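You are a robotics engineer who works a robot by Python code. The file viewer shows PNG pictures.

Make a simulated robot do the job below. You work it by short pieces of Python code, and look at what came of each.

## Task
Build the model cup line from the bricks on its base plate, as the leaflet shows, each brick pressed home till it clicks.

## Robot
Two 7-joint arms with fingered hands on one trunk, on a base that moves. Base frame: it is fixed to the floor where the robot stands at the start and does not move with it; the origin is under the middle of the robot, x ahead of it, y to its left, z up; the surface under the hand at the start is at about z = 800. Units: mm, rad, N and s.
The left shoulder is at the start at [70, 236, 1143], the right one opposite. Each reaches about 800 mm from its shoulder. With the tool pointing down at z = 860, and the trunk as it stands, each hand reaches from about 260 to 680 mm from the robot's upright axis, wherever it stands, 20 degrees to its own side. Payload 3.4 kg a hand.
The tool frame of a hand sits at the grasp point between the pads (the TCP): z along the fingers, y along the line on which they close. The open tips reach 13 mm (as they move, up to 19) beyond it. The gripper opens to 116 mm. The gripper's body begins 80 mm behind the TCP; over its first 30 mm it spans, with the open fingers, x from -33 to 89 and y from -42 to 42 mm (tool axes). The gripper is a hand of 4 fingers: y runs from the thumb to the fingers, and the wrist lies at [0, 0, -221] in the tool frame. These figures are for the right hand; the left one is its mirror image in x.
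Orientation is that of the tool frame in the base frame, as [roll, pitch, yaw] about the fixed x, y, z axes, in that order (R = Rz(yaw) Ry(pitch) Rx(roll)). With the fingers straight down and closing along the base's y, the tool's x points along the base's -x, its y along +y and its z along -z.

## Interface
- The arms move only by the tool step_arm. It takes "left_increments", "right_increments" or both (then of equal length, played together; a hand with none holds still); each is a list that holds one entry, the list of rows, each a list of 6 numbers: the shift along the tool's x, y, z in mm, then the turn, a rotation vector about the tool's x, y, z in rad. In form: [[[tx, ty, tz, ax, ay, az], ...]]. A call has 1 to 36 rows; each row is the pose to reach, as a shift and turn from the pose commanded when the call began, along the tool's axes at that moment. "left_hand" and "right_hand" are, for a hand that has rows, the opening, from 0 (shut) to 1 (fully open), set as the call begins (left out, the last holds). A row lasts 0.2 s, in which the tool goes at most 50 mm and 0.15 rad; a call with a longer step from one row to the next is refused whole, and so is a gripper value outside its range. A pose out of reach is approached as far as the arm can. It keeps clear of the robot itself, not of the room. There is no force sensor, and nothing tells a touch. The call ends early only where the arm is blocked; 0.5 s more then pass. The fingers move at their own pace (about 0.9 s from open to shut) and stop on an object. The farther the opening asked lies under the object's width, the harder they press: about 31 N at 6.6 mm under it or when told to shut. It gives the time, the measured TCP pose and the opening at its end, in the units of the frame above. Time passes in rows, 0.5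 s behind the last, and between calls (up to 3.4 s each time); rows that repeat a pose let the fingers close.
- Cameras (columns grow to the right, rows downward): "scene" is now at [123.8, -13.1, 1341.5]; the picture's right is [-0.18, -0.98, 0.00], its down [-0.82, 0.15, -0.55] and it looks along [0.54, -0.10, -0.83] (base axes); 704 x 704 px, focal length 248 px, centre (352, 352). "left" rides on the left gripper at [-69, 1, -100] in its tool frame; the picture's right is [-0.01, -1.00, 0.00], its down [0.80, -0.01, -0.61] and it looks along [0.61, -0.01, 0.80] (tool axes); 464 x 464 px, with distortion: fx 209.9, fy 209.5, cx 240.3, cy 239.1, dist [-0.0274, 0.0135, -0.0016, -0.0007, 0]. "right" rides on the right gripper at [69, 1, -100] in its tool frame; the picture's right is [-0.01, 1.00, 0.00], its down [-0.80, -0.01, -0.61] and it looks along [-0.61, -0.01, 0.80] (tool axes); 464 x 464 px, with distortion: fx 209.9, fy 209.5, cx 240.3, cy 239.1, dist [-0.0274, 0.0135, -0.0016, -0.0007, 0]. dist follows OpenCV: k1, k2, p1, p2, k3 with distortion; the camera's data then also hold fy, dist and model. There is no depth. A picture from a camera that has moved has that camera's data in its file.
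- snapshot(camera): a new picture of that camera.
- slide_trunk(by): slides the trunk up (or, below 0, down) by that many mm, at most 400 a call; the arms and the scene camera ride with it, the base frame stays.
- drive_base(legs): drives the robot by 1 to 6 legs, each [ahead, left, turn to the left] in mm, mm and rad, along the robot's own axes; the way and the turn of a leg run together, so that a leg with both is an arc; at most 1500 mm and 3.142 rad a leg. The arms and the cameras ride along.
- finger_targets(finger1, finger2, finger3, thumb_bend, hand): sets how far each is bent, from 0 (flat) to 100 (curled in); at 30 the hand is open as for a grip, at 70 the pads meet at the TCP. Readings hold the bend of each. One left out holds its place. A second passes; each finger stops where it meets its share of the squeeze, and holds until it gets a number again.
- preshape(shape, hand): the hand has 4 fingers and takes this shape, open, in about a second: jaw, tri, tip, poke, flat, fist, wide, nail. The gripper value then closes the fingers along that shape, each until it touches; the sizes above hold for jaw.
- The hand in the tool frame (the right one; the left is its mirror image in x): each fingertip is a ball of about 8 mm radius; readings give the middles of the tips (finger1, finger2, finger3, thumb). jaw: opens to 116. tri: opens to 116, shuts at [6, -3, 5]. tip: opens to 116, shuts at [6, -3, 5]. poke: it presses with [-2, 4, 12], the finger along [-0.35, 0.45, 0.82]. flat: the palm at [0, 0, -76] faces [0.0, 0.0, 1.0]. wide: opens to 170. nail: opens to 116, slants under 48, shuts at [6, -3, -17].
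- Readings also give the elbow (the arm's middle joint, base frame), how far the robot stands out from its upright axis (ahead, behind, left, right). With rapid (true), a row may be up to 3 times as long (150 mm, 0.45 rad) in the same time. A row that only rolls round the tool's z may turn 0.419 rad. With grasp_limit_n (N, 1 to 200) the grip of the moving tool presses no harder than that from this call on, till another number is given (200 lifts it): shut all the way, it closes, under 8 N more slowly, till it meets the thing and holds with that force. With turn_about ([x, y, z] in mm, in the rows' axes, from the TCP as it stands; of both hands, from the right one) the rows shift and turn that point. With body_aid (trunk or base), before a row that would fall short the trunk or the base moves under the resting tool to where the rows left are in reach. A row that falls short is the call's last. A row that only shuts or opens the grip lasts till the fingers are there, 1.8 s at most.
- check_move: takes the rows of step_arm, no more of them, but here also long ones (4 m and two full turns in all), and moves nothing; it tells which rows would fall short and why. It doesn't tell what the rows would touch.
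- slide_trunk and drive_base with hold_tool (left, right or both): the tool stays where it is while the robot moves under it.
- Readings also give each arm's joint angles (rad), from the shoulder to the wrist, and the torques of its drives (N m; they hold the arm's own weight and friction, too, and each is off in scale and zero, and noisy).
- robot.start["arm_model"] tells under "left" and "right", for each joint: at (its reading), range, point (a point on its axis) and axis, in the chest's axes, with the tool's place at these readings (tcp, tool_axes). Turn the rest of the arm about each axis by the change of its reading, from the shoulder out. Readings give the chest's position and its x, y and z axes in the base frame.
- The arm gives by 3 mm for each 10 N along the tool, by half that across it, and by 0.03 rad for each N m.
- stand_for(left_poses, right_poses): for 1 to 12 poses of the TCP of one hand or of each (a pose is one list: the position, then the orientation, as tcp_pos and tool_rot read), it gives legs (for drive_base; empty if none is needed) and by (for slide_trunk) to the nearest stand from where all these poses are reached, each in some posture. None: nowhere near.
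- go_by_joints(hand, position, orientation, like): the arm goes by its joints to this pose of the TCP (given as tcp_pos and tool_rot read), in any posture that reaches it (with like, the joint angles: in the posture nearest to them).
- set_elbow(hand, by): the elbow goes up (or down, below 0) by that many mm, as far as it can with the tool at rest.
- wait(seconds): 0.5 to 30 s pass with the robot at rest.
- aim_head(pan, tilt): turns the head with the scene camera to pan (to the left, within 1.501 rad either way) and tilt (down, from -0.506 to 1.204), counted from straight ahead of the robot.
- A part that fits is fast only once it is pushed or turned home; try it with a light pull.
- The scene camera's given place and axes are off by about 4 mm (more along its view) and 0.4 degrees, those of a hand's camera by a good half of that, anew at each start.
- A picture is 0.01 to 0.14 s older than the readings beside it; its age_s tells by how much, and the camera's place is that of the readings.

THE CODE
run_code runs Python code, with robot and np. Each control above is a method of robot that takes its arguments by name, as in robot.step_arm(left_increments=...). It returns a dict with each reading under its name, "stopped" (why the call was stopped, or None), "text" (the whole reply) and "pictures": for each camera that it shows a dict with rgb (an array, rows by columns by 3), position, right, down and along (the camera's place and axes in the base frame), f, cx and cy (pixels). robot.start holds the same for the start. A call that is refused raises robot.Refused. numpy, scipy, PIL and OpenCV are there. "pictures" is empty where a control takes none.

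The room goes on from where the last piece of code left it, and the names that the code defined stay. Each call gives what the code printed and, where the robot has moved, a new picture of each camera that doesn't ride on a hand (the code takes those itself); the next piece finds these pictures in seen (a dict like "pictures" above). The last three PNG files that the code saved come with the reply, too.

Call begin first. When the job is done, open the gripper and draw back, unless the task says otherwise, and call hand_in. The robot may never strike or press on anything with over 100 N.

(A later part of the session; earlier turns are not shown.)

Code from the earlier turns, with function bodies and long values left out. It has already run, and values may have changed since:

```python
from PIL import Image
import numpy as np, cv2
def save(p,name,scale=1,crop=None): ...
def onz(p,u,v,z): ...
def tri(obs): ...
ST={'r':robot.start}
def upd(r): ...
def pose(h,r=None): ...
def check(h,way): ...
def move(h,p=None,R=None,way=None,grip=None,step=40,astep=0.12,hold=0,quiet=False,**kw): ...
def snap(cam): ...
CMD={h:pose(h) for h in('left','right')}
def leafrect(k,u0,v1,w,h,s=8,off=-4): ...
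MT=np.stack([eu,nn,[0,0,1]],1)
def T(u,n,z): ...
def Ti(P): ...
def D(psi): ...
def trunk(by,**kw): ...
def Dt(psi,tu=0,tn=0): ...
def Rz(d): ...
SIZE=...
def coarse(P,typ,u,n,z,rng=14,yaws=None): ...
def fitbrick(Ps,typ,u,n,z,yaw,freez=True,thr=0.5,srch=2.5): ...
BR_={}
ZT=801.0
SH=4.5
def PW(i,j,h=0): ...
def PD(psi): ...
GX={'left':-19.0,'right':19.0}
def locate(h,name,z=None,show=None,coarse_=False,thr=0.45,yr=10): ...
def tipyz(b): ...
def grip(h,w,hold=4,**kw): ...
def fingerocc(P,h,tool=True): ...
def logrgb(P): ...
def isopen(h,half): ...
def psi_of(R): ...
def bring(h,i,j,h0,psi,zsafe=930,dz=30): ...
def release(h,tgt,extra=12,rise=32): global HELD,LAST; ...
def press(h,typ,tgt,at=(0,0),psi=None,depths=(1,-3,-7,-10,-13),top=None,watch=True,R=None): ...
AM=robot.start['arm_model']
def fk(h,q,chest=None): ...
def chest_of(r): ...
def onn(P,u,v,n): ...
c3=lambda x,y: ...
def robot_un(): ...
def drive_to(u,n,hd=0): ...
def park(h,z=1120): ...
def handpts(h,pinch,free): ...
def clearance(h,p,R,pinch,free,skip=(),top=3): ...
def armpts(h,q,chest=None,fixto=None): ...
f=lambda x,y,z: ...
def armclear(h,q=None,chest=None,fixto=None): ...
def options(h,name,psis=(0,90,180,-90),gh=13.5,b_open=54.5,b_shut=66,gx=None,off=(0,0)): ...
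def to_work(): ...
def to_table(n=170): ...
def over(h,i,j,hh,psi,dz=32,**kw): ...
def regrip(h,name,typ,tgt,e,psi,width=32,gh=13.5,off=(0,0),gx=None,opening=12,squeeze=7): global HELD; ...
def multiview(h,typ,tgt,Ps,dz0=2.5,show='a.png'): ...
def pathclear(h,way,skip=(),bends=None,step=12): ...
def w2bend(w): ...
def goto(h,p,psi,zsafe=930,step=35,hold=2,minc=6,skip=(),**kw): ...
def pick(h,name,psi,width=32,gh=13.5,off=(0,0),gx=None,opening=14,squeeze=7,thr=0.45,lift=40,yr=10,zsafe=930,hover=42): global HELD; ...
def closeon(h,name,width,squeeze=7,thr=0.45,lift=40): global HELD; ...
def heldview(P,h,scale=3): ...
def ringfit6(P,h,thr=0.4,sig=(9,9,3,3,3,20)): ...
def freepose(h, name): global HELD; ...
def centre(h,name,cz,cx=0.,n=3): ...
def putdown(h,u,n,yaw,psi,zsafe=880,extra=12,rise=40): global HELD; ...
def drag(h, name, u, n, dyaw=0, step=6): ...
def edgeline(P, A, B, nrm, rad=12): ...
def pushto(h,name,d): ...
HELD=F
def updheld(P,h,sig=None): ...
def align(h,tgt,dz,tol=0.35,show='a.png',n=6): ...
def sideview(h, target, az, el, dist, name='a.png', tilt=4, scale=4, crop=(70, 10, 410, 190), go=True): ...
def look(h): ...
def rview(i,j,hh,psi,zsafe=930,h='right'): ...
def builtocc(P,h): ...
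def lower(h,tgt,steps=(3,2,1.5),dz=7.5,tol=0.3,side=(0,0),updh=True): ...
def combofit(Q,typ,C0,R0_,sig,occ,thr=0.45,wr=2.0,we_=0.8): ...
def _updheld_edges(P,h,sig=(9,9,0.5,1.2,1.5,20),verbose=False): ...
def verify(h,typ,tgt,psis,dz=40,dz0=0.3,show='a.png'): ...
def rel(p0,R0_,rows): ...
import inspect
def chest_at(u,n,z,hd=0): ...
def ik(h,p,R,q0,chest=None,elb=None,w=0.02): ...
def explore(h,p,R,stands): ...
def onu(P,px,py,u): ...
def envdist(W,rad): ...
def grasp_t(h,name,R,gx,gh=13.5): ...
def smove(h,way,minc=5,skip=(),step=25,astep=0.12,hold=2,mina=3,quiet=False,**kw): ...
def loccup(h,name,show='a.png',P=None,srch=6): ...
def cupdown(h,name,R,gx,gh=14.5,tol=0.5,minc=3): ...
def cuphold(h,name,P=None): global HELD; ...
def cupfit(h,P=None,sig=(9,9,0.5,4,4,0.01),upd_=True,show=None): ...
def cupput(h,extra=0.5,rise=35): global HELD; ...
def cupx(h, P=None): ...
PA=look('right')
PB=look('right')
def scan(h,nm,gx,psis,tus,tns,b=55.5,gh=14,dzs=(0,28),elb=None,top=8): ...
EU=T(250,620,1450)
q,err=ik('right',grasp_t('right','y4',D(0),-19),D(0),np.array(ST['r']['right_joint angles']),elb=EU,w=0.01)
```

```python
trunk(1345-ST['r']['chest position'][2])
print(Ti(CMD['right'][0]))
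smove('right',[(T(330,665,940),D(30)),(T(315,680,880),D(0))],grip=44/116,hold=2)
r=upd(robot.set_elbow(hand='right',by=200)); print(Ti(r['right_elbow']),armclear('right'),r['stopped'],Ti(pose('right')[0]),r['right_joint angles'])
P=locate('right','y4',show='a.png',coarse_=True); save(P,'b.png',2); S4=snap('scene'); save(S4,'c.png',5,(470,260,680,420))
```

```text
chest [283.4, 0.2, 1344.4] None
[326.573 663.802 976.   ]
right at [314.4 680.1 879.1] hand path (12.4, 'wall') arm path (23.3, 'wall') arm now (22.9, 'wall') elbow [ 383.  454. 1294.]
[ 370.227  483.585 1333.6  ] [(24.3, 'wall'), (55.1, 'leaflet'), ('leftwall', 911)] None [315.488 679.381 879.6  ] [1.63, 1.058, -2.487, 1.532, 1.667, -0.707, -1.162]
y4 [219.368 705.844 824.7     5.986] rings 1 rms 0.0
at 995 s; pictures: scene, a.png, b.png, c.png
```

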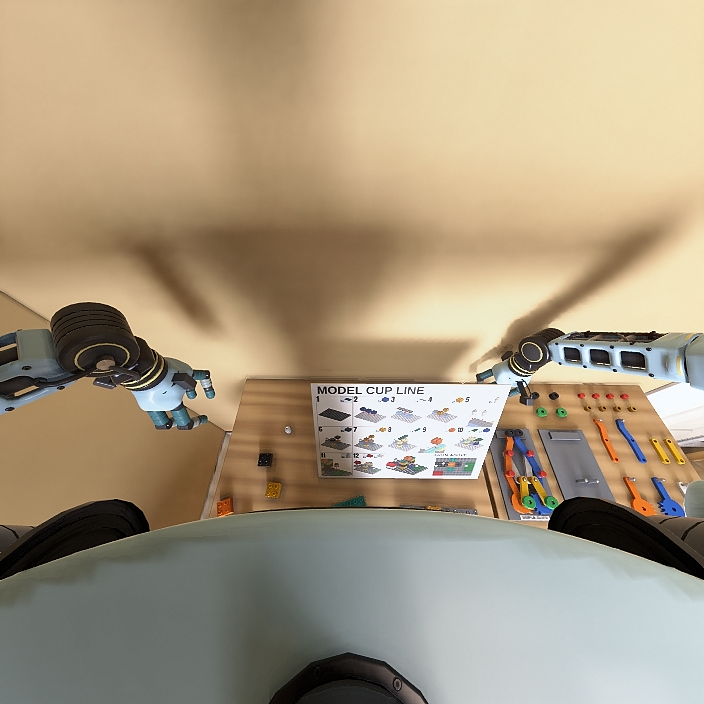

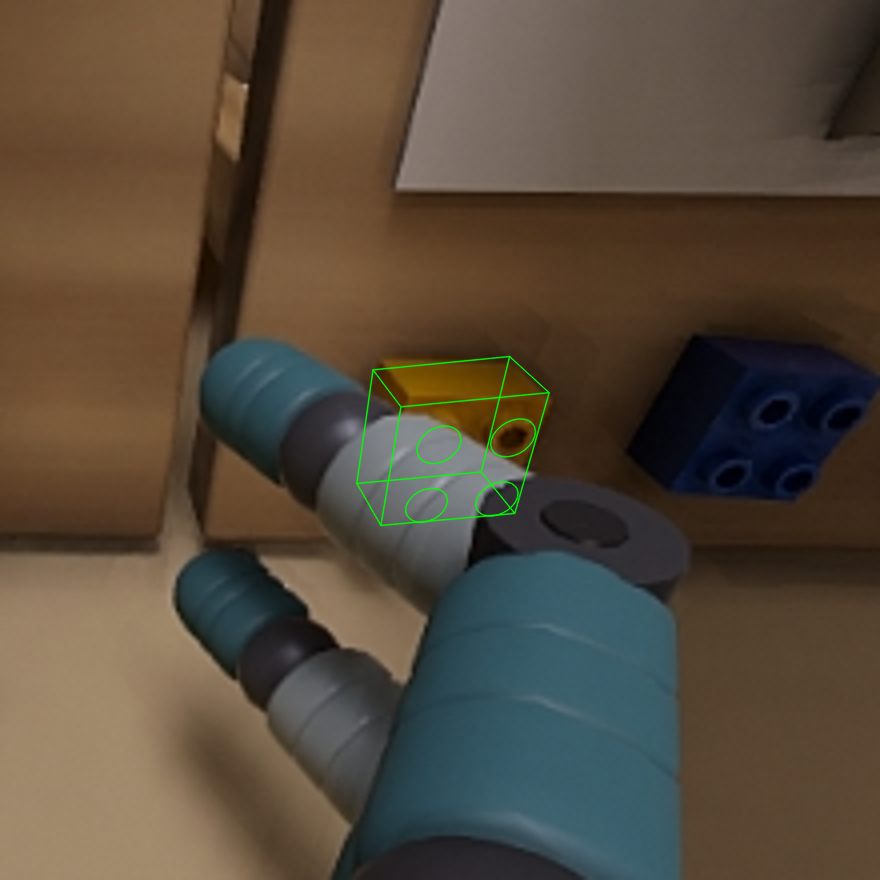

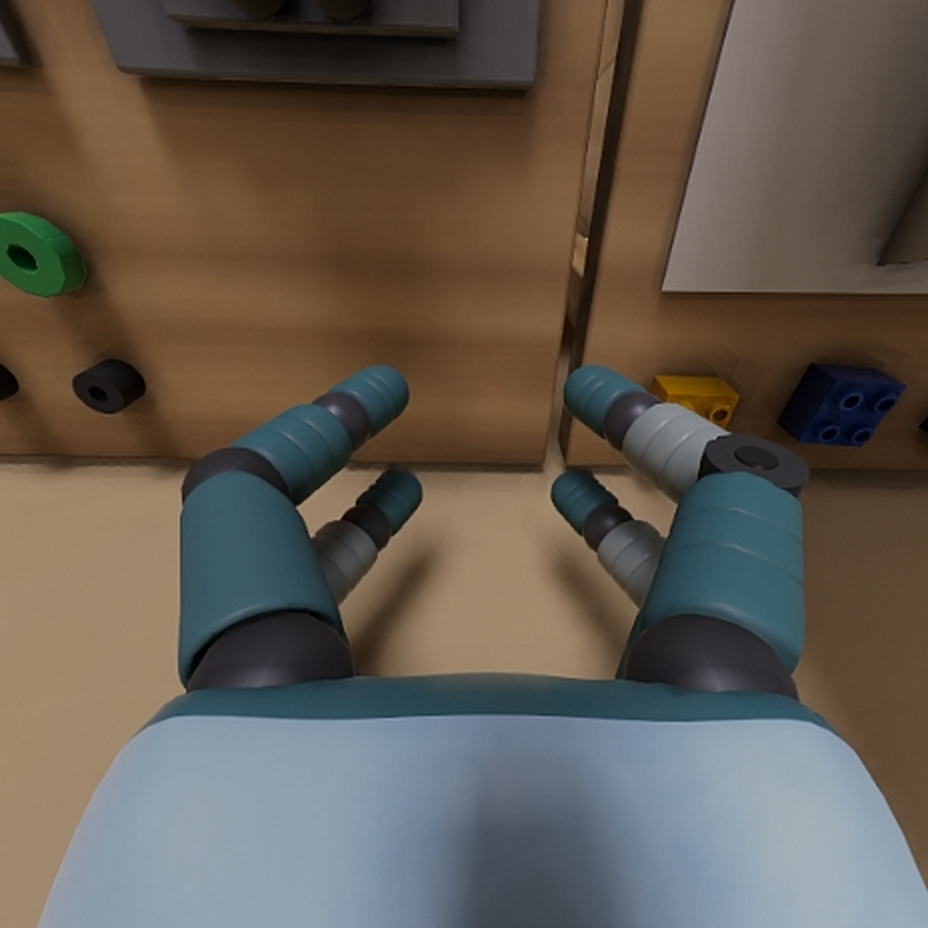

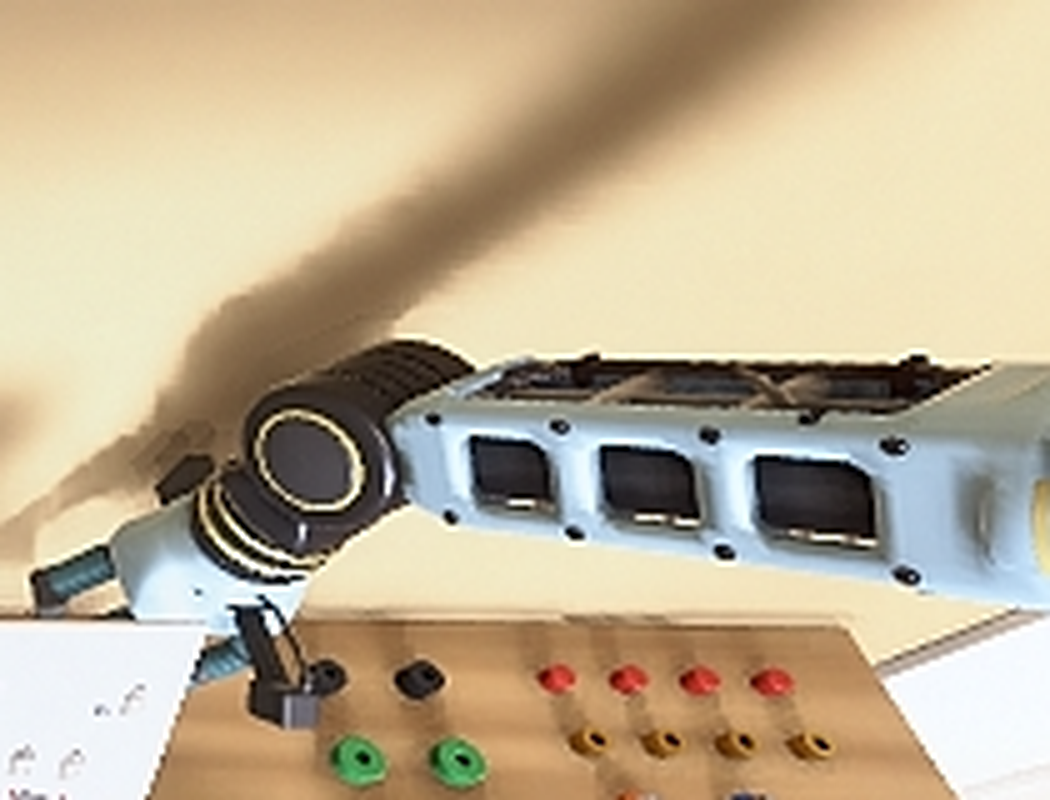

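```python
BR_['y4']=('22',np.array([220.8,706.3,824.7,-2.]))
R=Dt(-2,1.5,3); p=grasp_t('right','y4',R,-19,14); print(Ti(p))
smove('right',[(p+T(60,-3,32),R)],step=12,hold=1)
r=upd(robot.set_elbow(hand='right',by=100)); print(Ti(r['right_elbow']),r['right_joint angles'])
smove('right',[(p+T(20,-2,30),R)],step=8,hold=1)
smove('right',[(p+T(0,-1,28),R)],step=6,hold=2)
P=locate('right','y4',show='a.png',coarse_=True); S4=snap('scene'); save(S4,'c.png',5,(440,260,650,420))
q,err=ik('right',p,R,np.array(ST['r']['right_joint angles'])); print(armclear('right',q,fixto=p))
```

```text
[220.386 687.187 819.529]
right at [279.1 683.3 852. ] hand path (11.3, 'wall') arm path (24.1, 'wall') arm now (25.9, 'wall') elbow [ 359.  494. 1308.]
[ 352.529  511.138 1321.7  ] [1.573, 0.935, -2.545, 1.499, 1.737, -0.552, -1.08]
right at [240.5 685.7 850.6] hand path (11.1, 'wall') arm path (18.5, 'leaflet') arm now (17.3, 'leaflet') elbow [ 347.  512. 1307.]
right at [220.5 686.9 846.9] hand path (10.5, 'wall') arm path (15.4, 'leaflet') arm now (12.6, 'leaflet') elbow [ 351.  507. 1294.]
y4 [220.635 705.439 824.7    -1.816] rings 4 rms 0.1
[(0.8, 'leaflet'), (20.7, 'wall'), ('leftwall', 907)]
at 1000 s; pictures: scene, a.png, c.png
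```

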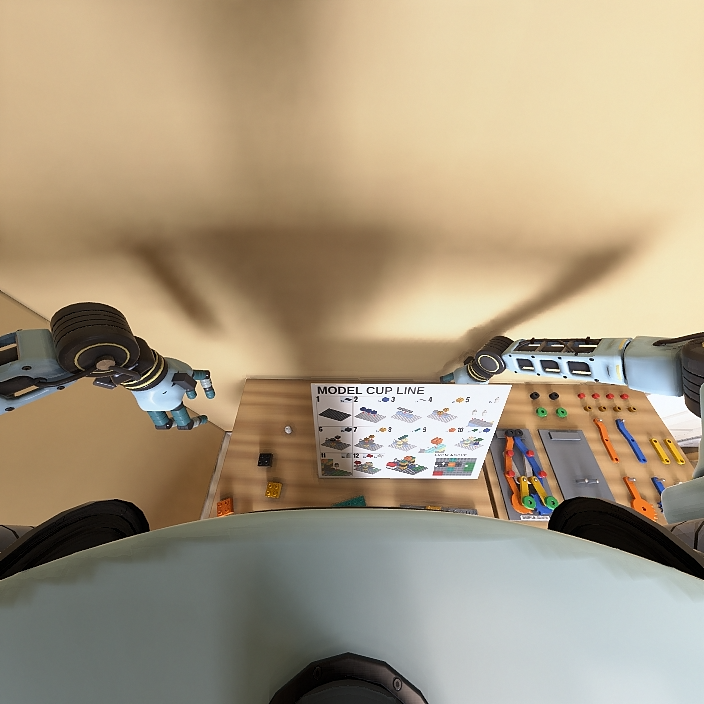

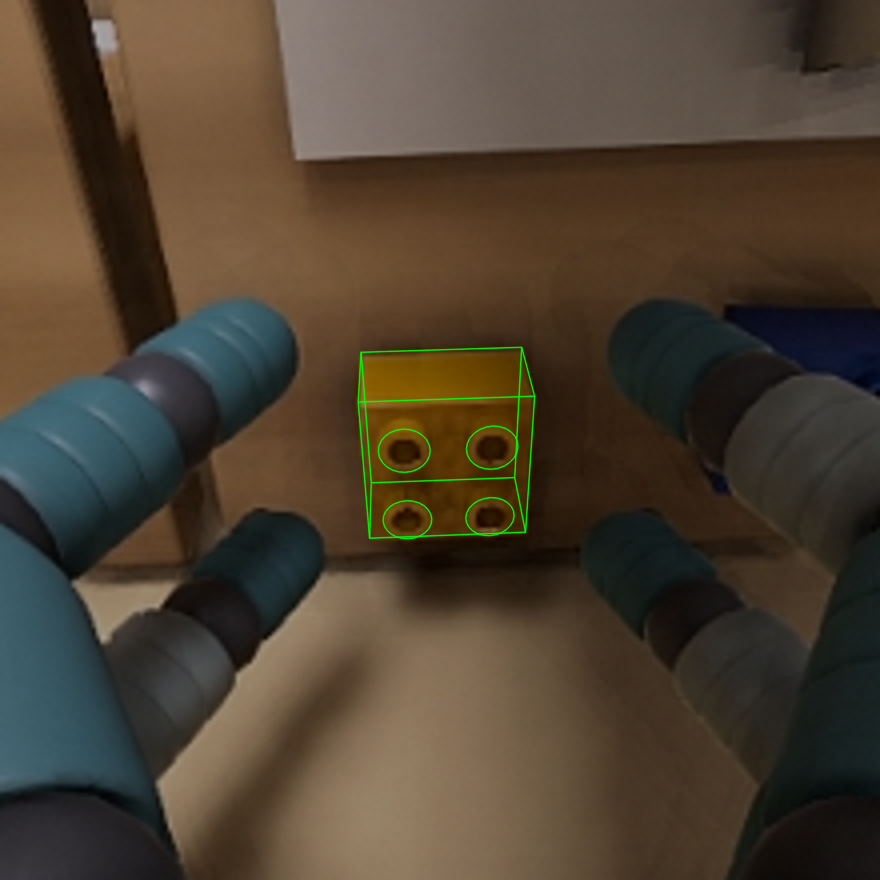

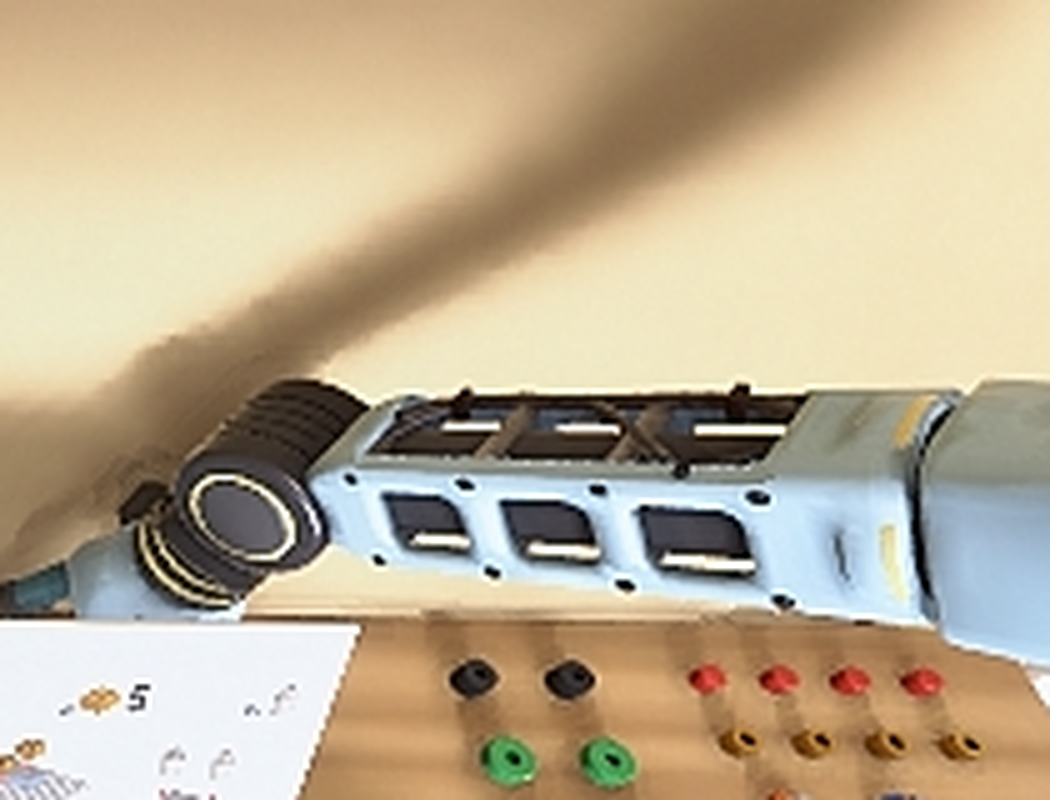

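```python
def elbow_up(h,by=100):
    r=upd(robot.set_elbow(hand=h,by=by)); print('  elbow',Ti(r[h+'_elbow']).round(),armclear(h)[:2],r['stopped']); return r
def brickdown(h,name,tilt,gx,gh=14,dpsi=0,tol=0.8,mina=-3,thr=0.4,minc=3):
    for dz in (14,3,0,0):
        x=BR_[name][1]; R=Dt(x[3]+dpsi,*tilt); p=grasp_t(h,name,R,gx,gh); e=p+[0,0,dz]-pose(h)[0]
        if dz==0 and np.abs(e).max()<tol: break
        smove(h,[(CMD[h][0]+e,R)],step=4,hold=3,skip=(name,),mina=mina,minc=minc)
        if dz==14: elbow_up(h)
        P=locate(h,name,show='a.png',thr=thr)
    print('  off',(R.T@(grasp_t(h,name,R,gx,gh)-pose(h)[0])).round(1)); return P
elbow_up('right')
P=brickdown('right','y4',(1,3),-19); S4=snap('scene'); save(S4,'c.png',5,(440,260,650,420))
closeon('right','y4',32,lift=22); print(ST['r']['right_fingertips'])
```

```text
elbow [ 327.  532. 1317.] [(15.2, 'leaflet'), (23.2, 'wall')] None
right at [220.7 687.8 833.9] hand path (8.5, 'wall') arm path (13.0, 'leaflet') arm now (10.8, 'leaflet') elbow [ 328.  532. 1300.]
  elbow [ 327.  533. 1302.] [(11.7, 'leaflet'), (18.4, 'wall')] None
y4 [220.569 706.558 824.7    -1.864] rings 4 rms 0.15
right at [220.5 687.7 821.8] hand path (8.6, 'wall') arm path (7.2, 'leaflet') arm now (5.5, 'leaflet') elbow [ 325.  526. 1288.]
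y4 [220.797 705.892 824.7    -1.816] rings 4 rms 0.14
right at [219.2 686.1 819.6] hand path (9.5, 'wall') arm path (4.6, 'leaflet') arm now (3.0, 'leaflet') elbow [ 330.  526. 1283.]
y4 [219.551 704.993 824.7    -2.081] rings 4 rms 0.11
  off [ 0.2  0.1 -0.1]
grip 34 -> 32.9 [[18.4, 25.2, 3.8], [-18.7, 25.2, 4.5], [-19.8, -26.8, 5.4], [19.4, -25.4, 5.4]] z 819.6
grip 25 -> 25.6 [[18.9, 19.9, 3.3], [-19.1, 22.6, 5.3], [-18.3, -22.1, 5.4], [20.0, -21.1, 5.8]] z 819.7
y4 [219.659 705.106 824.7    -2.362] rings 4 rms 0.04
  held [-19.48  -0.95  19.22] x [-0.   0.7 -0.2  0.6  0.   0.2 -0.2] rms 0.28 4
in hand [-19.483  -0.955  19.216]
lifted [-19.681  -0.716  19.127]
[[18.9, 19.9, 3.3], [-19.1, 22.6, 5.3], [-19.1, -20.6, 4.8], [20.0, -21.1, 5.8]]
at 1011 s; pictures: scene, a.png, c.png, b.png
```

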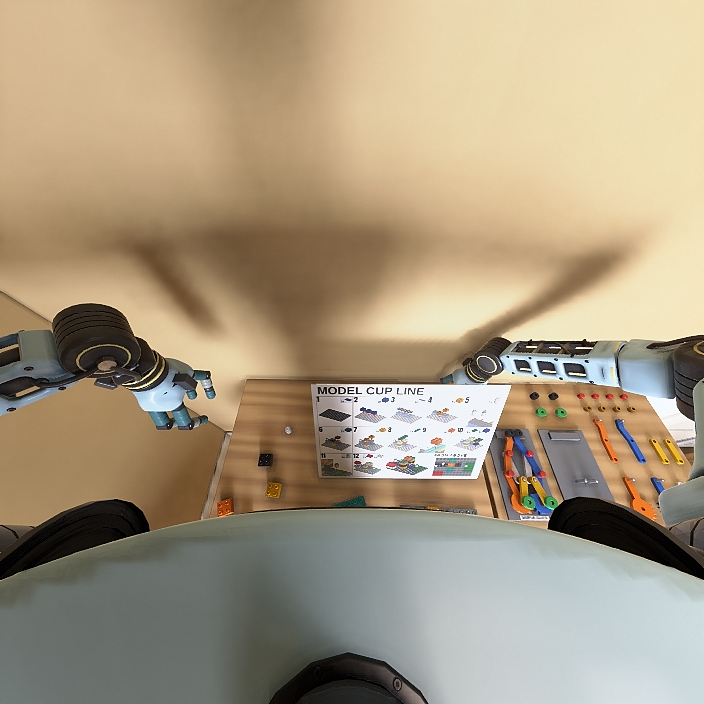

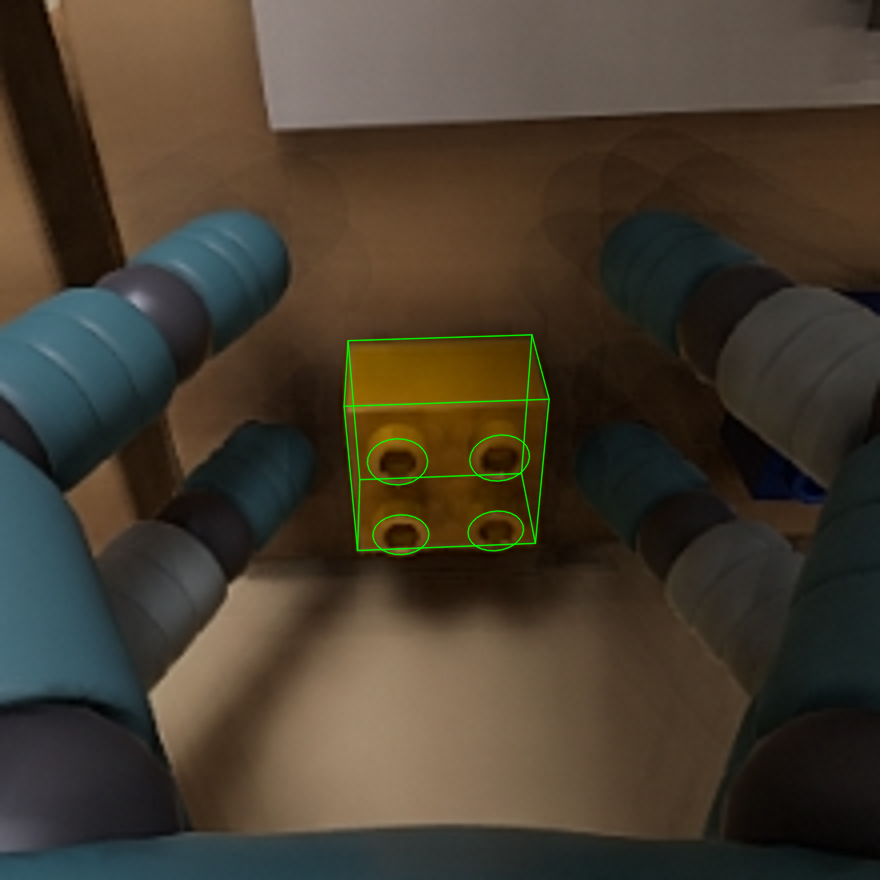

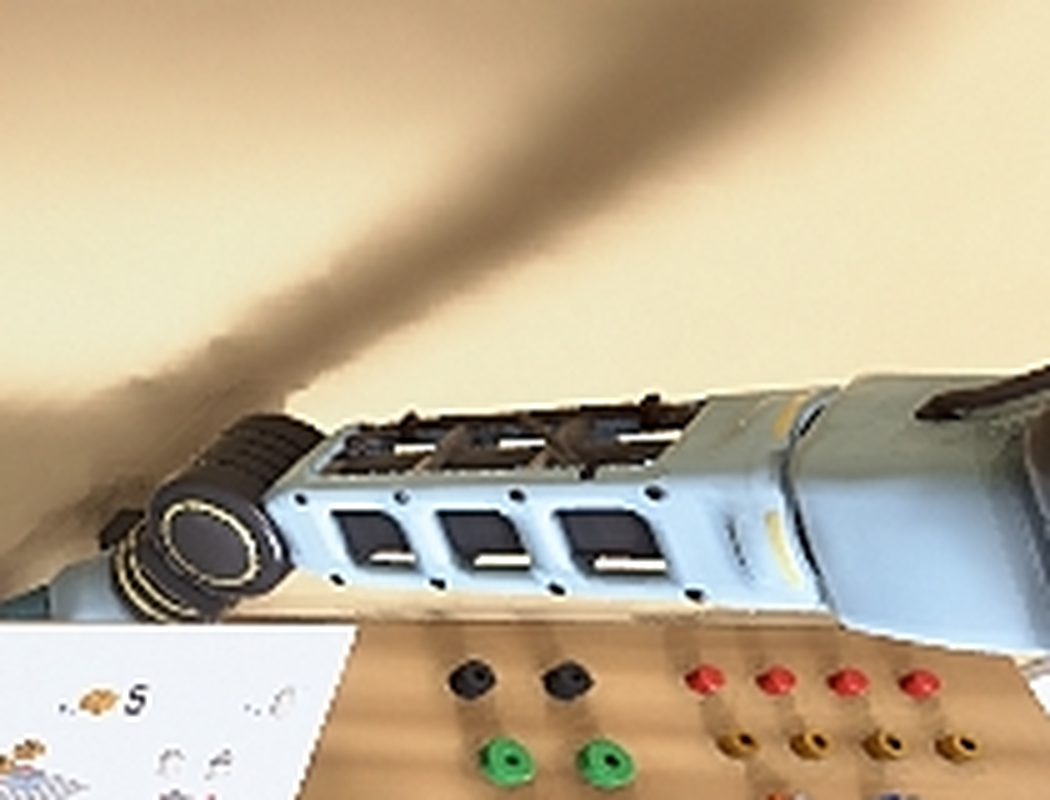

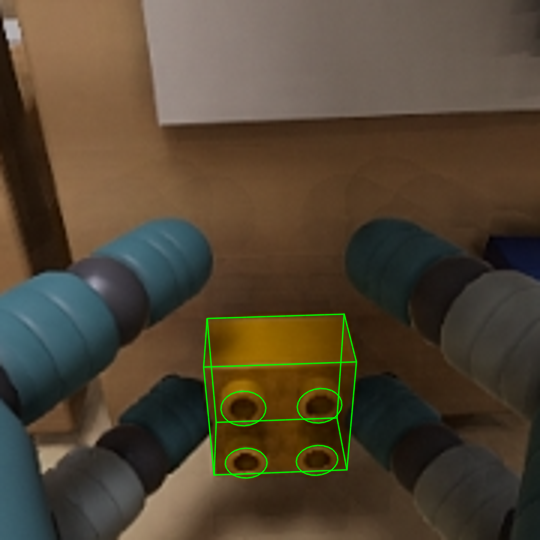

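```python
R=CMD['right'][1]
smove('right',[(T(260,684,855),R),(T(315,675,890),R)],step=12,hold=0)
smove('right',[(T(330,640,1000),R),(T(310,540,1100),R)],step=35,hold=0)
updheld(look('right'),'right'); print(HELD['c'])
drive_to(-100,40); trunk(1250-ST['r']['chest position'][2])
print(Ti(CMD['right'][0]),Ti(CMD['left'][0]))
Rput=Dt(0,1,3)
for ps in (0,30,60,90):
    R=Rz(ps)@Dt(-2,1,3); p=T(-150,295,ZT)-R@HELD['c']; print(ps,clearance('right',p,R,55,55,('y4',)),check('right',[(T(100,330,930),R),(p+[0,0,60],R),(p,R)])[:150])
```

```text
right at [314.1 674.2 889.5] hand path (9.8, 'wall') arm path (16.7, 'leaflet') arm now (33.8, 'wall') elbow [ 390.  450. 1311.]
right at [ 310.7  540.2 1098.1] hand path (20.7, 'wall') arm path (41.3, 'wall') arm now (168.7, 'wall') elbow [ 401.  241. 1321.]
[-19.936  -0.634  19.026]
robot u,n [-99.  40.] heading -0.1 None
   chest [-99.6  40.7  -0. ]
chest [71.5, 80.6, 1251.6] None
[ 306.367  313.925 1006.3  ] [-398.385  336.518  983.5  ]
0 [(29.3, 'green'), (42.3, 'red'), (68.2, 'teal')] right hand would fall short: row 1, 2 (row 1: joint 4 at its end (1 is at the shoulder); short by 122.0 mm and 0.0 rad; another posture of the arm rea
30 [(18.6, 'green'), (49.8, 'red'), (52.2, 'teal')] every row is in reach
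right fingertips at the last pose, as now bent (base frame): [[288.0, 56.0, 816.0], [325.0, 63.0, 816.0], [331.0, 21.0, 813.0], 
60 [(12.5, 'green'), (36.1, 'teal'), (66.9, 'red')] every row is in reach
right fingertips at the last pose, as now bent (base frame): [[286.0, 34.0, 816.0], [315.0, 58.0, 816.0], [341.0, 25.0, 813.0], 
90 [(18.6, 'green'), (27.4, 'teal'), (56.1, 'c1')] every row is in reach
right fingertips at the last pose, as now bent (base frame): [[296.0, 13.0, 816.0], [309.0, 49.0, 816.0], [348.0, 33.0, 813.0],
at 1020 s; pictures: scene
```

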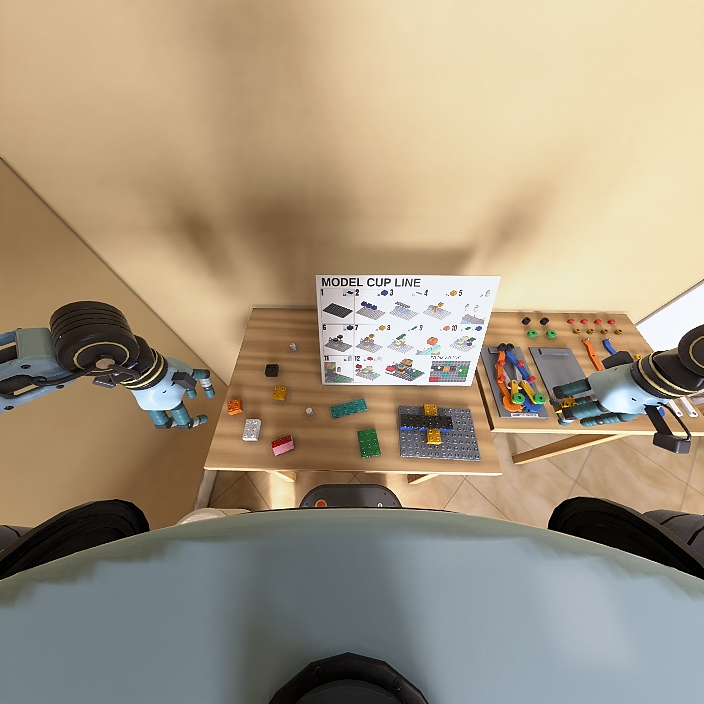

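```python
def tput(h,u,n,yaw,via=(),extra=12,rise=45):
    global HELD
    updheld(look(h),h); R=MT@Rz(yaw)@HELD['R'].T; p=T(u,n,ZT)-R@HELD['c']; name,typ=HELD['name'],HELD['typ']
    print('tool z',Ti(R[:,2]).round(3),'psi',round(psi_of(R)),clearance(h,p,R,55,55,(name,)))
    smove(h,[(v,R) for v in via]+[(p+[0,0,70],R),(p+[0,0,20],R)],step=30,hold=3); bias=CMD[h][0]-pose(h)[0]
    move(h,p+bias*[1,1,.5]+[0,0,4],step=6,hold=1,quiet=True); move(h,p+bias*[1,1,.5]-[0,0,1.0],step=2,hold=2,quiet=True)
    w=HELD['width']; grip(h,w+extra); assert isopen(h,w/2-1); HELD={}
    BR_[name]=(typ,np.array([u,n,ZT+SIZE[typ][2]+SH,yaw]))
    move(h,CMD[h][0]+[0,0,rise],step=8,hold=2,quiet=True); return locate(h,name,show='a.png',coarse_=True,thr=0.35)
P=tput('right',-162,295,88,via=[T(150,330,950)])
smove('right',[(T(-100,320,950),D(90)),(T(200,340,1080),D(30))],step=40,hold=0)
```

```text
tool z [ 0.004 -0.033 -0.999] psi 88 [(30.7, 'teal'), (31.0, 'green'), (47.0, 'c1')]
right at [-144.3  294.4  840.4] hand path (38.8, 'green') arm path (193.9, 'leaflet') arm now (194.6, 'leaflet') elbow [ 138.  365. 1155.]
grip 44 -> 43.3 [[18.5, 30.1, 4.8], [-18.9, 27.9, 5.1], [-19.9, -29.3, 5.1], [18.7, -29.9, 4.1]] z 817.9
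y4 [-160.508  295.032  824.7     87.819] rings 4 rms 0.11
right hand would fall short: row 2 (row 2: joint 4 at its end (1 is at the shoulder); short by 150.0 mm and 0.489 rad; another posture of the arm reaches the last pose; with body_aid the robot looks for a place from which the rows are in reach)
right fingertips at the last pose, as now bent (base frame): [[229.0, -276.0, 1074.0], [267.0, -270.0, 1074.0], [277.0, -329.0, 1074.0], [240.0, -335.0, 1074.0]]
Traceback (most recent call last):
  File "code137", line 11, in <module>
    smove('right',[(T(-100,320,950),D(90)),(T(200,340,1080),D(30))],step=40,hold=0)
    ~~~~~^^^^^^^^^^^^^^^^^^^^^^^^^^^^^^^^^^^^^^^^^^^^^^^^^^^^^^^^^^^^^^^^^^^^^^^^^^
  File "code118", line 3, in smove
    if not t.startswith('every'): print(t); raise Exception('not in reach')
                                            ^^^^^^^^^^^^^^^^^^^^^^^^^^^^^^^
Exception: not in reach
at 1033 s; pictures: scene, a.png
```

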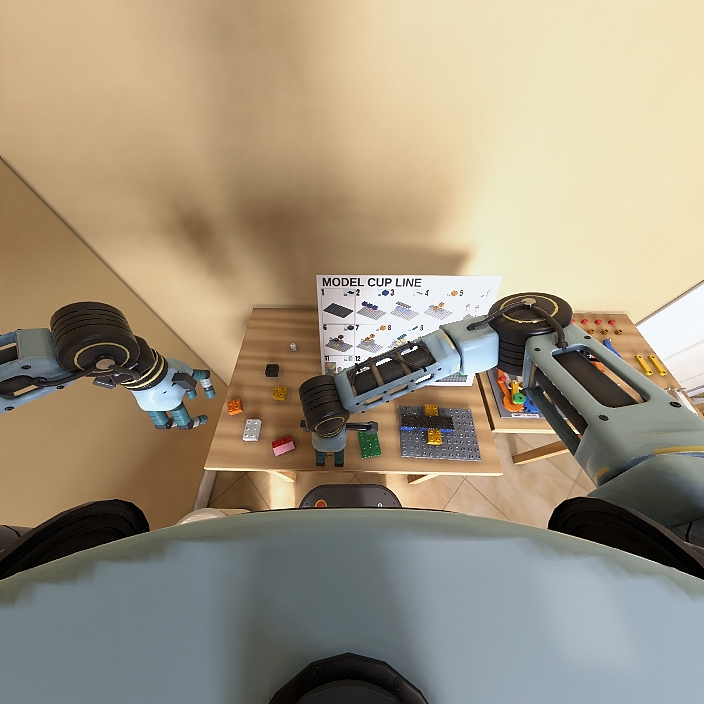

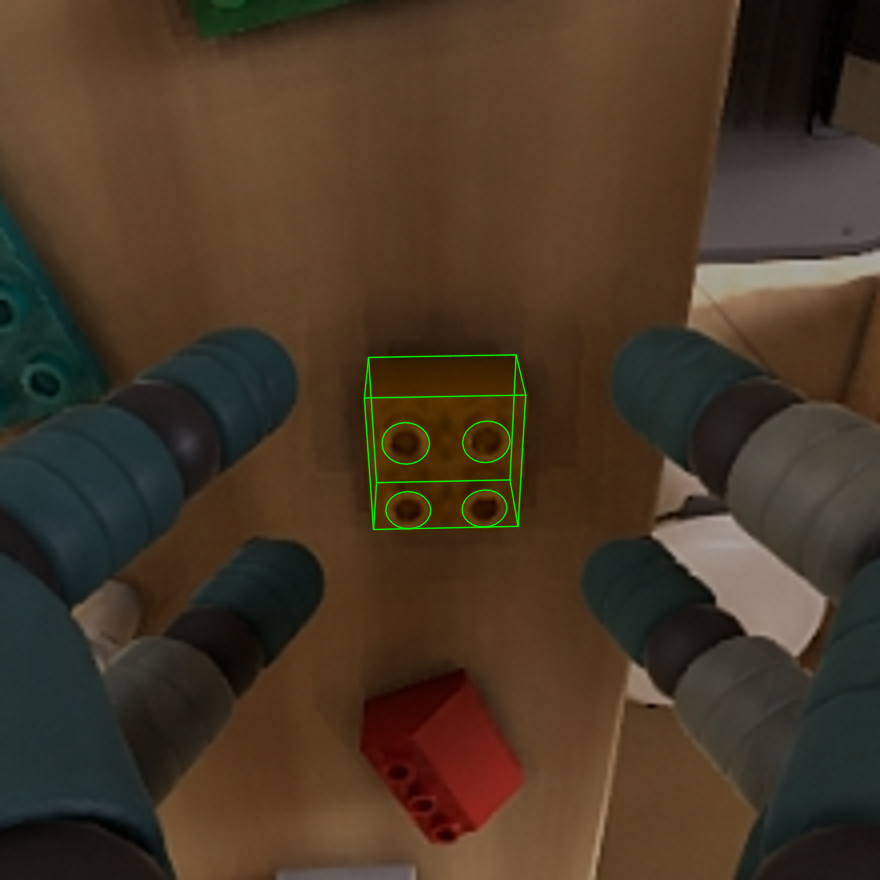

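```python
smove('right',[(T(-100,330,930),D(90)),(T(150,380,950),D(60)),(T(260,380,1020),D(30))],step=40,hold=0)
smove('right',[(T(230,360,1060),D(0))],step=40,hold=0) if check('right',[(T(230,360,1060),D(0))]).startswith('every') else None
drive_to(22,5); print(Ti(CMD['right'][0]),Ti(CMD['left'][0]),ST['r']['chest position'])
tgt=(0.5,4.5,25.6,0)
for nm,ij in (('cup1',(0.5,4.5)),('cup2',(2.5,5.5))):
    for ps in (0,90,180,-90):
        R=PD(ps); p=PW(*ij,25.6+2+14.5)-R@np.array([-19,0,5.]); print(nm,ps,clearance('left',p,R,60,60,(),2))
```

```text
right at [ 261.7  380.2 1018.2] hand path (33.1, 'y4') arm path (201.2, 'leaflet') arm now (250.5, 'leaflet') elbow [ 411.  110. 1248.]
right at [ 229.5  359.4 1059.4] hand path (149.1, 'leaflet') arm path (263.1, 'leaflet') arm now (289.2, 'leaflet') elbow [ 409.  116. 1252.]
robot u,n [22.  3.] heading 0.1 None
   chest [21.6  3.7  0.1]
[ 353.266  324.727 1058.2  ] [-276.047  298.126  983.6  ] [-3.8, -21.6, 1252.1]
cup1 0 [(4.0, 'kplate'), (10.4, 'b1')]
cup1 90 [(4.0, 'kplate'), (10.4, 'b1')]
cup1 180 [(4.0, 'kplate'), (10.4, 'b1')]
cup1 -90 [(4.0, 'kplate'), (10.4, 'b1')]
cup2 0 [(4.0, 'kplate'), (10.4, 'b1')]
cup2 90 [(4.0, 'kplate'), (10.4, 'b2')]
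cup2 180 [(4.0, 'kplate'), (10.4, 'b1')]
cup2 -90 [(4.0, 'kplate'), (10.4, 'b1')]
at 1042 s; pictures: scene
```

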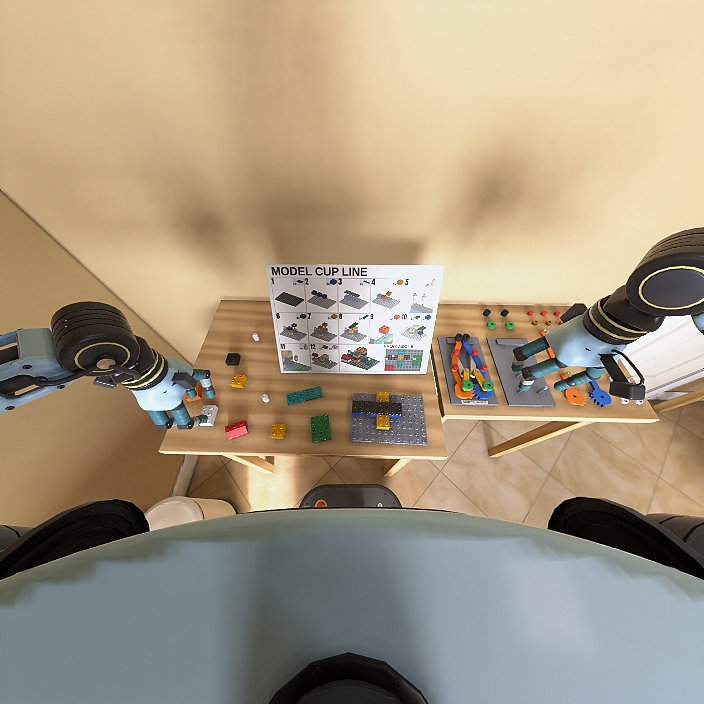

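```python
Image.fromarray(leafrect((370,205),325,245,100,90,9)).save('a.png')
Image.fromarray(leafrect((360,30),290,85,135,85,8)).save('b.png')
Image.fromarray(leafrect((230,30),160,85,140,85,8)).save('c.png')
```

```text
at 1042 s; pictures: a.png, b.png, c.png
```

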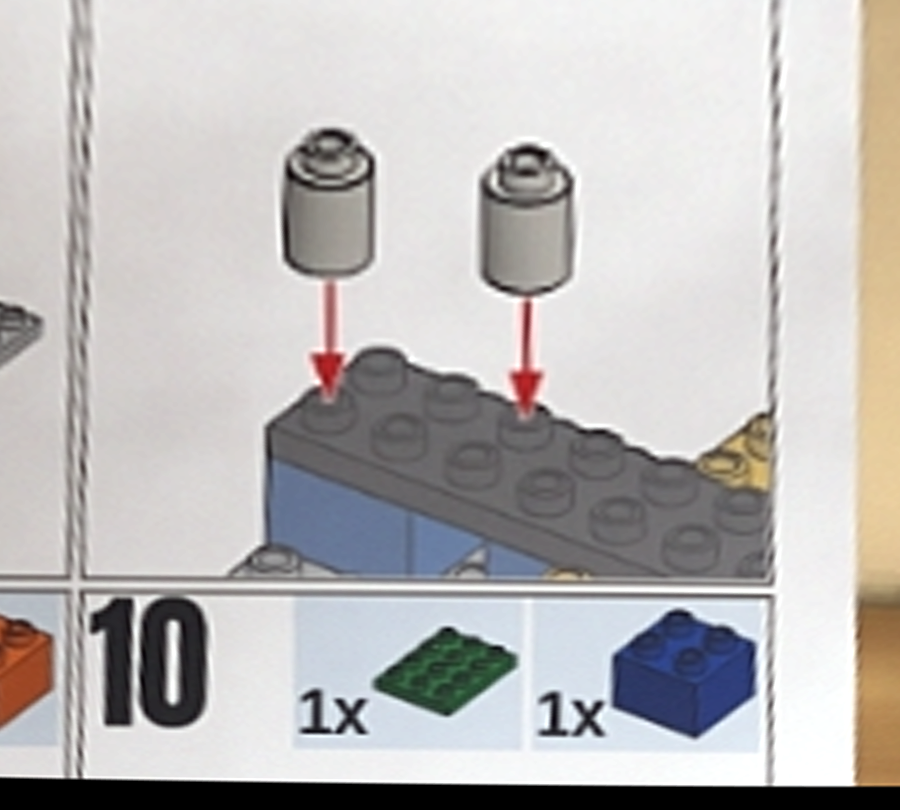

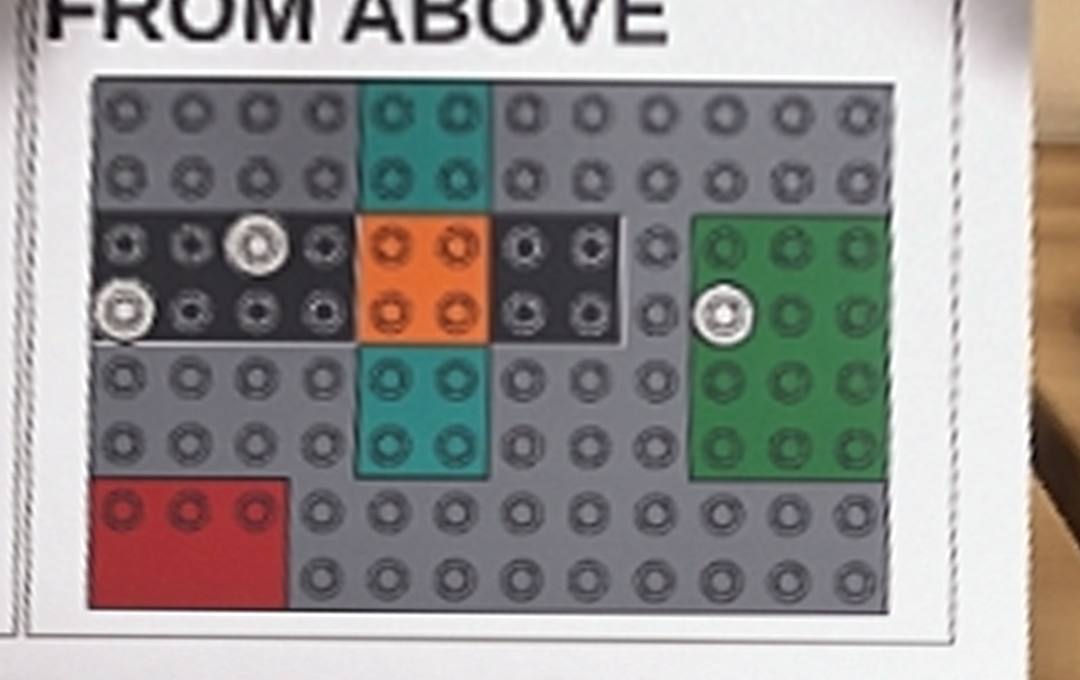

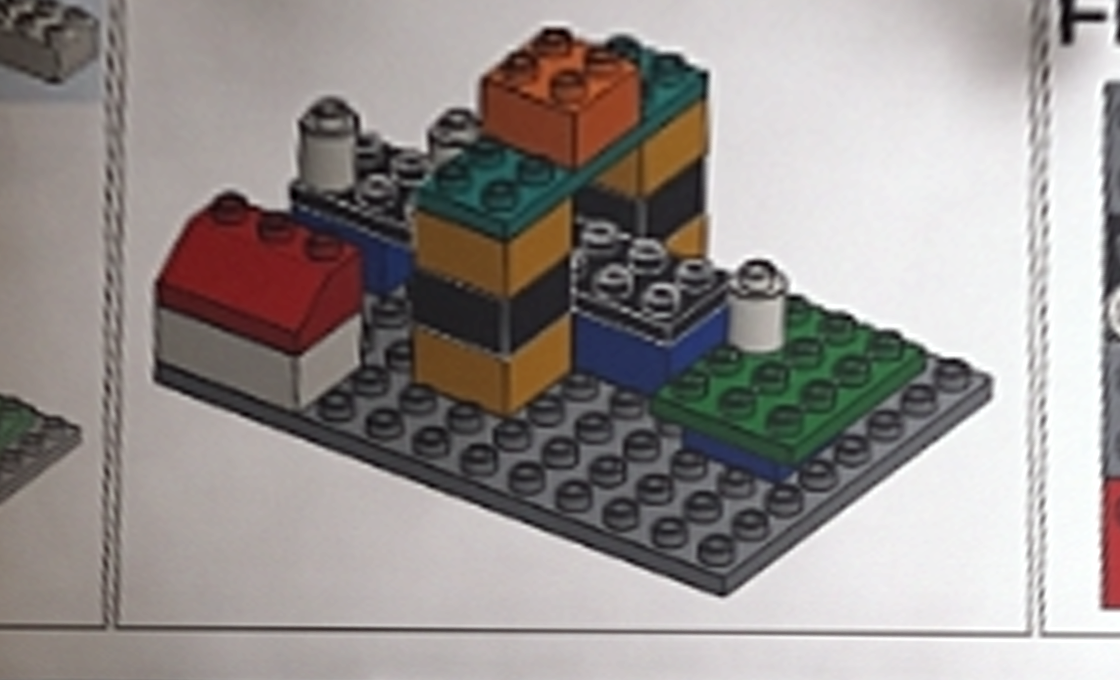

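```python
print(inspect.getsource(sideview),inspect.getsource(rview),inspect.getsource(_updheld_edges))
def cuppick(h,name,psi,gx=None,gh=15.2,zsafe=900):
    global HELD
    HELD={}; gx=(GX[h]+0.3*np.sign(GX[h])*-0) if gx is None else gx; R=D(psi); p=grasp_t(h,name,R,gx,gh)
    print(clearance(h,p,R,59,59,(name,)))
    goto(h,p+[0,0,35],psi,zsafe,grip=30/116,hold=3,quiet=True); loccup(h,name,srch=6)
    P=cupdown(h,name,R,gx,gh); cuphold(h,name,P); ims=[heldview(P,h,3)]
    for w in (19,15,11.5):
        grip(h,w,hold=3); d,s,P=cupx(h); print('  ring shift',d,s)
        if abs(d[0])>1.0: print('slips'); return False
    HELD['c']=HELD['c']+d; HELD['c0']=HELD['c'].copy()
    move(h,CMD[h][0]+[0,0,6],step=3,quiet=True); move(h,CMD[h][0]+[0,0,34],step=12,hold=1,quiet=True)
    d,s,P=cupx(h); print('lifted',d,s,HELD['c']); ims.append(heldview(P,h,3)); Image.fromarray(np.hstack(ims)).save('b.png'); return True
cuppick('left','c1',-30)
```

```text
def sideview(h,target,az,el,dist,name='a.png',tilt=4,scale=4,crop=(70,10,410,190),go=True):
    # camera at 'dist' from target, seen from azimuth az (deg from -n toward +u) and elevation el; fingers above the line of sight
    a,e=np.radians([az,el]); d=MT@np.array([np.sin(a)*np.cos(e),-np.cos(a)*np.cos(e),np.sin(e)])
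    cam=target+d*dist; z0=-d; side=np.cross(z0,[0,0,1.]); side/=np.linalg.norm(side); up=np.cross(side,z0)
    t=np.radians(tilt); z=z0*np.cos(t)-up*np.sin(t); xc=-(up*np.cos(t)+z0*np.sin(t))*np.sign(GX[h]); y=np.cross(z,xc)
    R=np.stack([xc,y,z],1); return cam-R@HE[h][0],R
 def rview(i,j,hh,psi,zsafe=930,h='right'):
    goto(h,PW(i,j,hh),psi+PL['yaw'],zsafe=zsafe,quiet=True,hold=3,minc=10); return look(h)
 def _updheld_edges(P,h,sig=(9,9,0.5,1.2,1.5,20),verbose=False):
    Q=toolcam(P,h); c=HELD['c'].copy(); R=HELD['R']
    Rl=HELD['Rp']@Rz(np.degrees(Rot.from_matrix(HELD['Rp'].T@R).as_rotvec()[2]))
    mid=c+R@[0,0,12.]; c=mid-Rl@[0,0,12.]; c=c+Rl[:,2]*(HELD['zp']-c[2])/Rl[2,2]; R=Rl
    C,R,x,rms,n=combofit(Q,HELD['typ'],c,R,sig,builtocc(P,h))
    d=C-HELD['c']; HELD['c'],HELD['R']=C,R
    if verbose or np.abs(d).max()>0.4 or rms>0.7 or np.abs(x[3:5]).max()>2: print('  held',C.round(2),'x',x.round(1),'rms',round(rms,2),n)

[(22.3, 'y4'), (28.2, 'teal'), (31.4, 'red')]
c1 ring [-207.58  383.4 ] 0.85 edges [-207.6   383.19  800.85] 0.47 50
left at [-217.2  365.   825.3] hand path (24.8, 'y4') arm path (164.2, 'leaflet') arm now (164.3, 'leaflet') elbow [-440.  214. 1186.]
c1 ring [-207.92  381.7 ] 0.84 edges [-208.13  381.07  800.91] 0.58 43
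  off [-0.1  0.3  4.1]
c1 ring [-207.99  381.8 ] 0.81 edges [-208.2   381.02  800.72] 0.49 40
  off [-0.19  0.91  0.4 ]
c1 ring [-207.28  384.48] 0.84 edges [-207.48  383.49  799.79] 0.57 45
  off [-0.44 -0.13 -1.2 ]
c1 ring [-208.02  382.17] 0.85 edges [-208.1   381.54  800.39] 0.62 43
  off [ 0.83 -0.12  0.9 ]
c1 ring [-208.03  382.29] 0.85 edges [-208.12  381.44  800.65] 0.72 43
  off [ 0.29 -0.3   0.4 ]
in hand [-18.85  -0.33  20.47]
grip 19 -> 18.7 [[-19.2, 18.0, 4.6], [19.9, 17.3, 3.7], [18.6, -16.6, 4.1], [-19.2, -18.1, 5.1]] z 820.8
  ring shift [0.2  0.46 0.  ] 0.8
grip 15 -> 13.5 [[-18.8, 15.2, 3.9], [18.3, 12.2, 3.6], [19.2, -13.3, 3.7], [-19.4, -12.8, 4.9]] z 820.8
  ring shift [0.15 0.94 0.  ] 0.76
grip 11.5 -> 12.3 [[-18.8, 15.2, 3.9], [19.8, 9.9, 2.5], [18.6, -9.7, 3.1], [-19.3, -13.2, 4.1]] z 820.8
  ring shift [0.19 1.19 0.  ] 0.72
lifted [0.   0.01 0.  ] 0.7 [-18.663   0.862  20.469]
at 1058 s; pictures: scene, a.png, b.png
```

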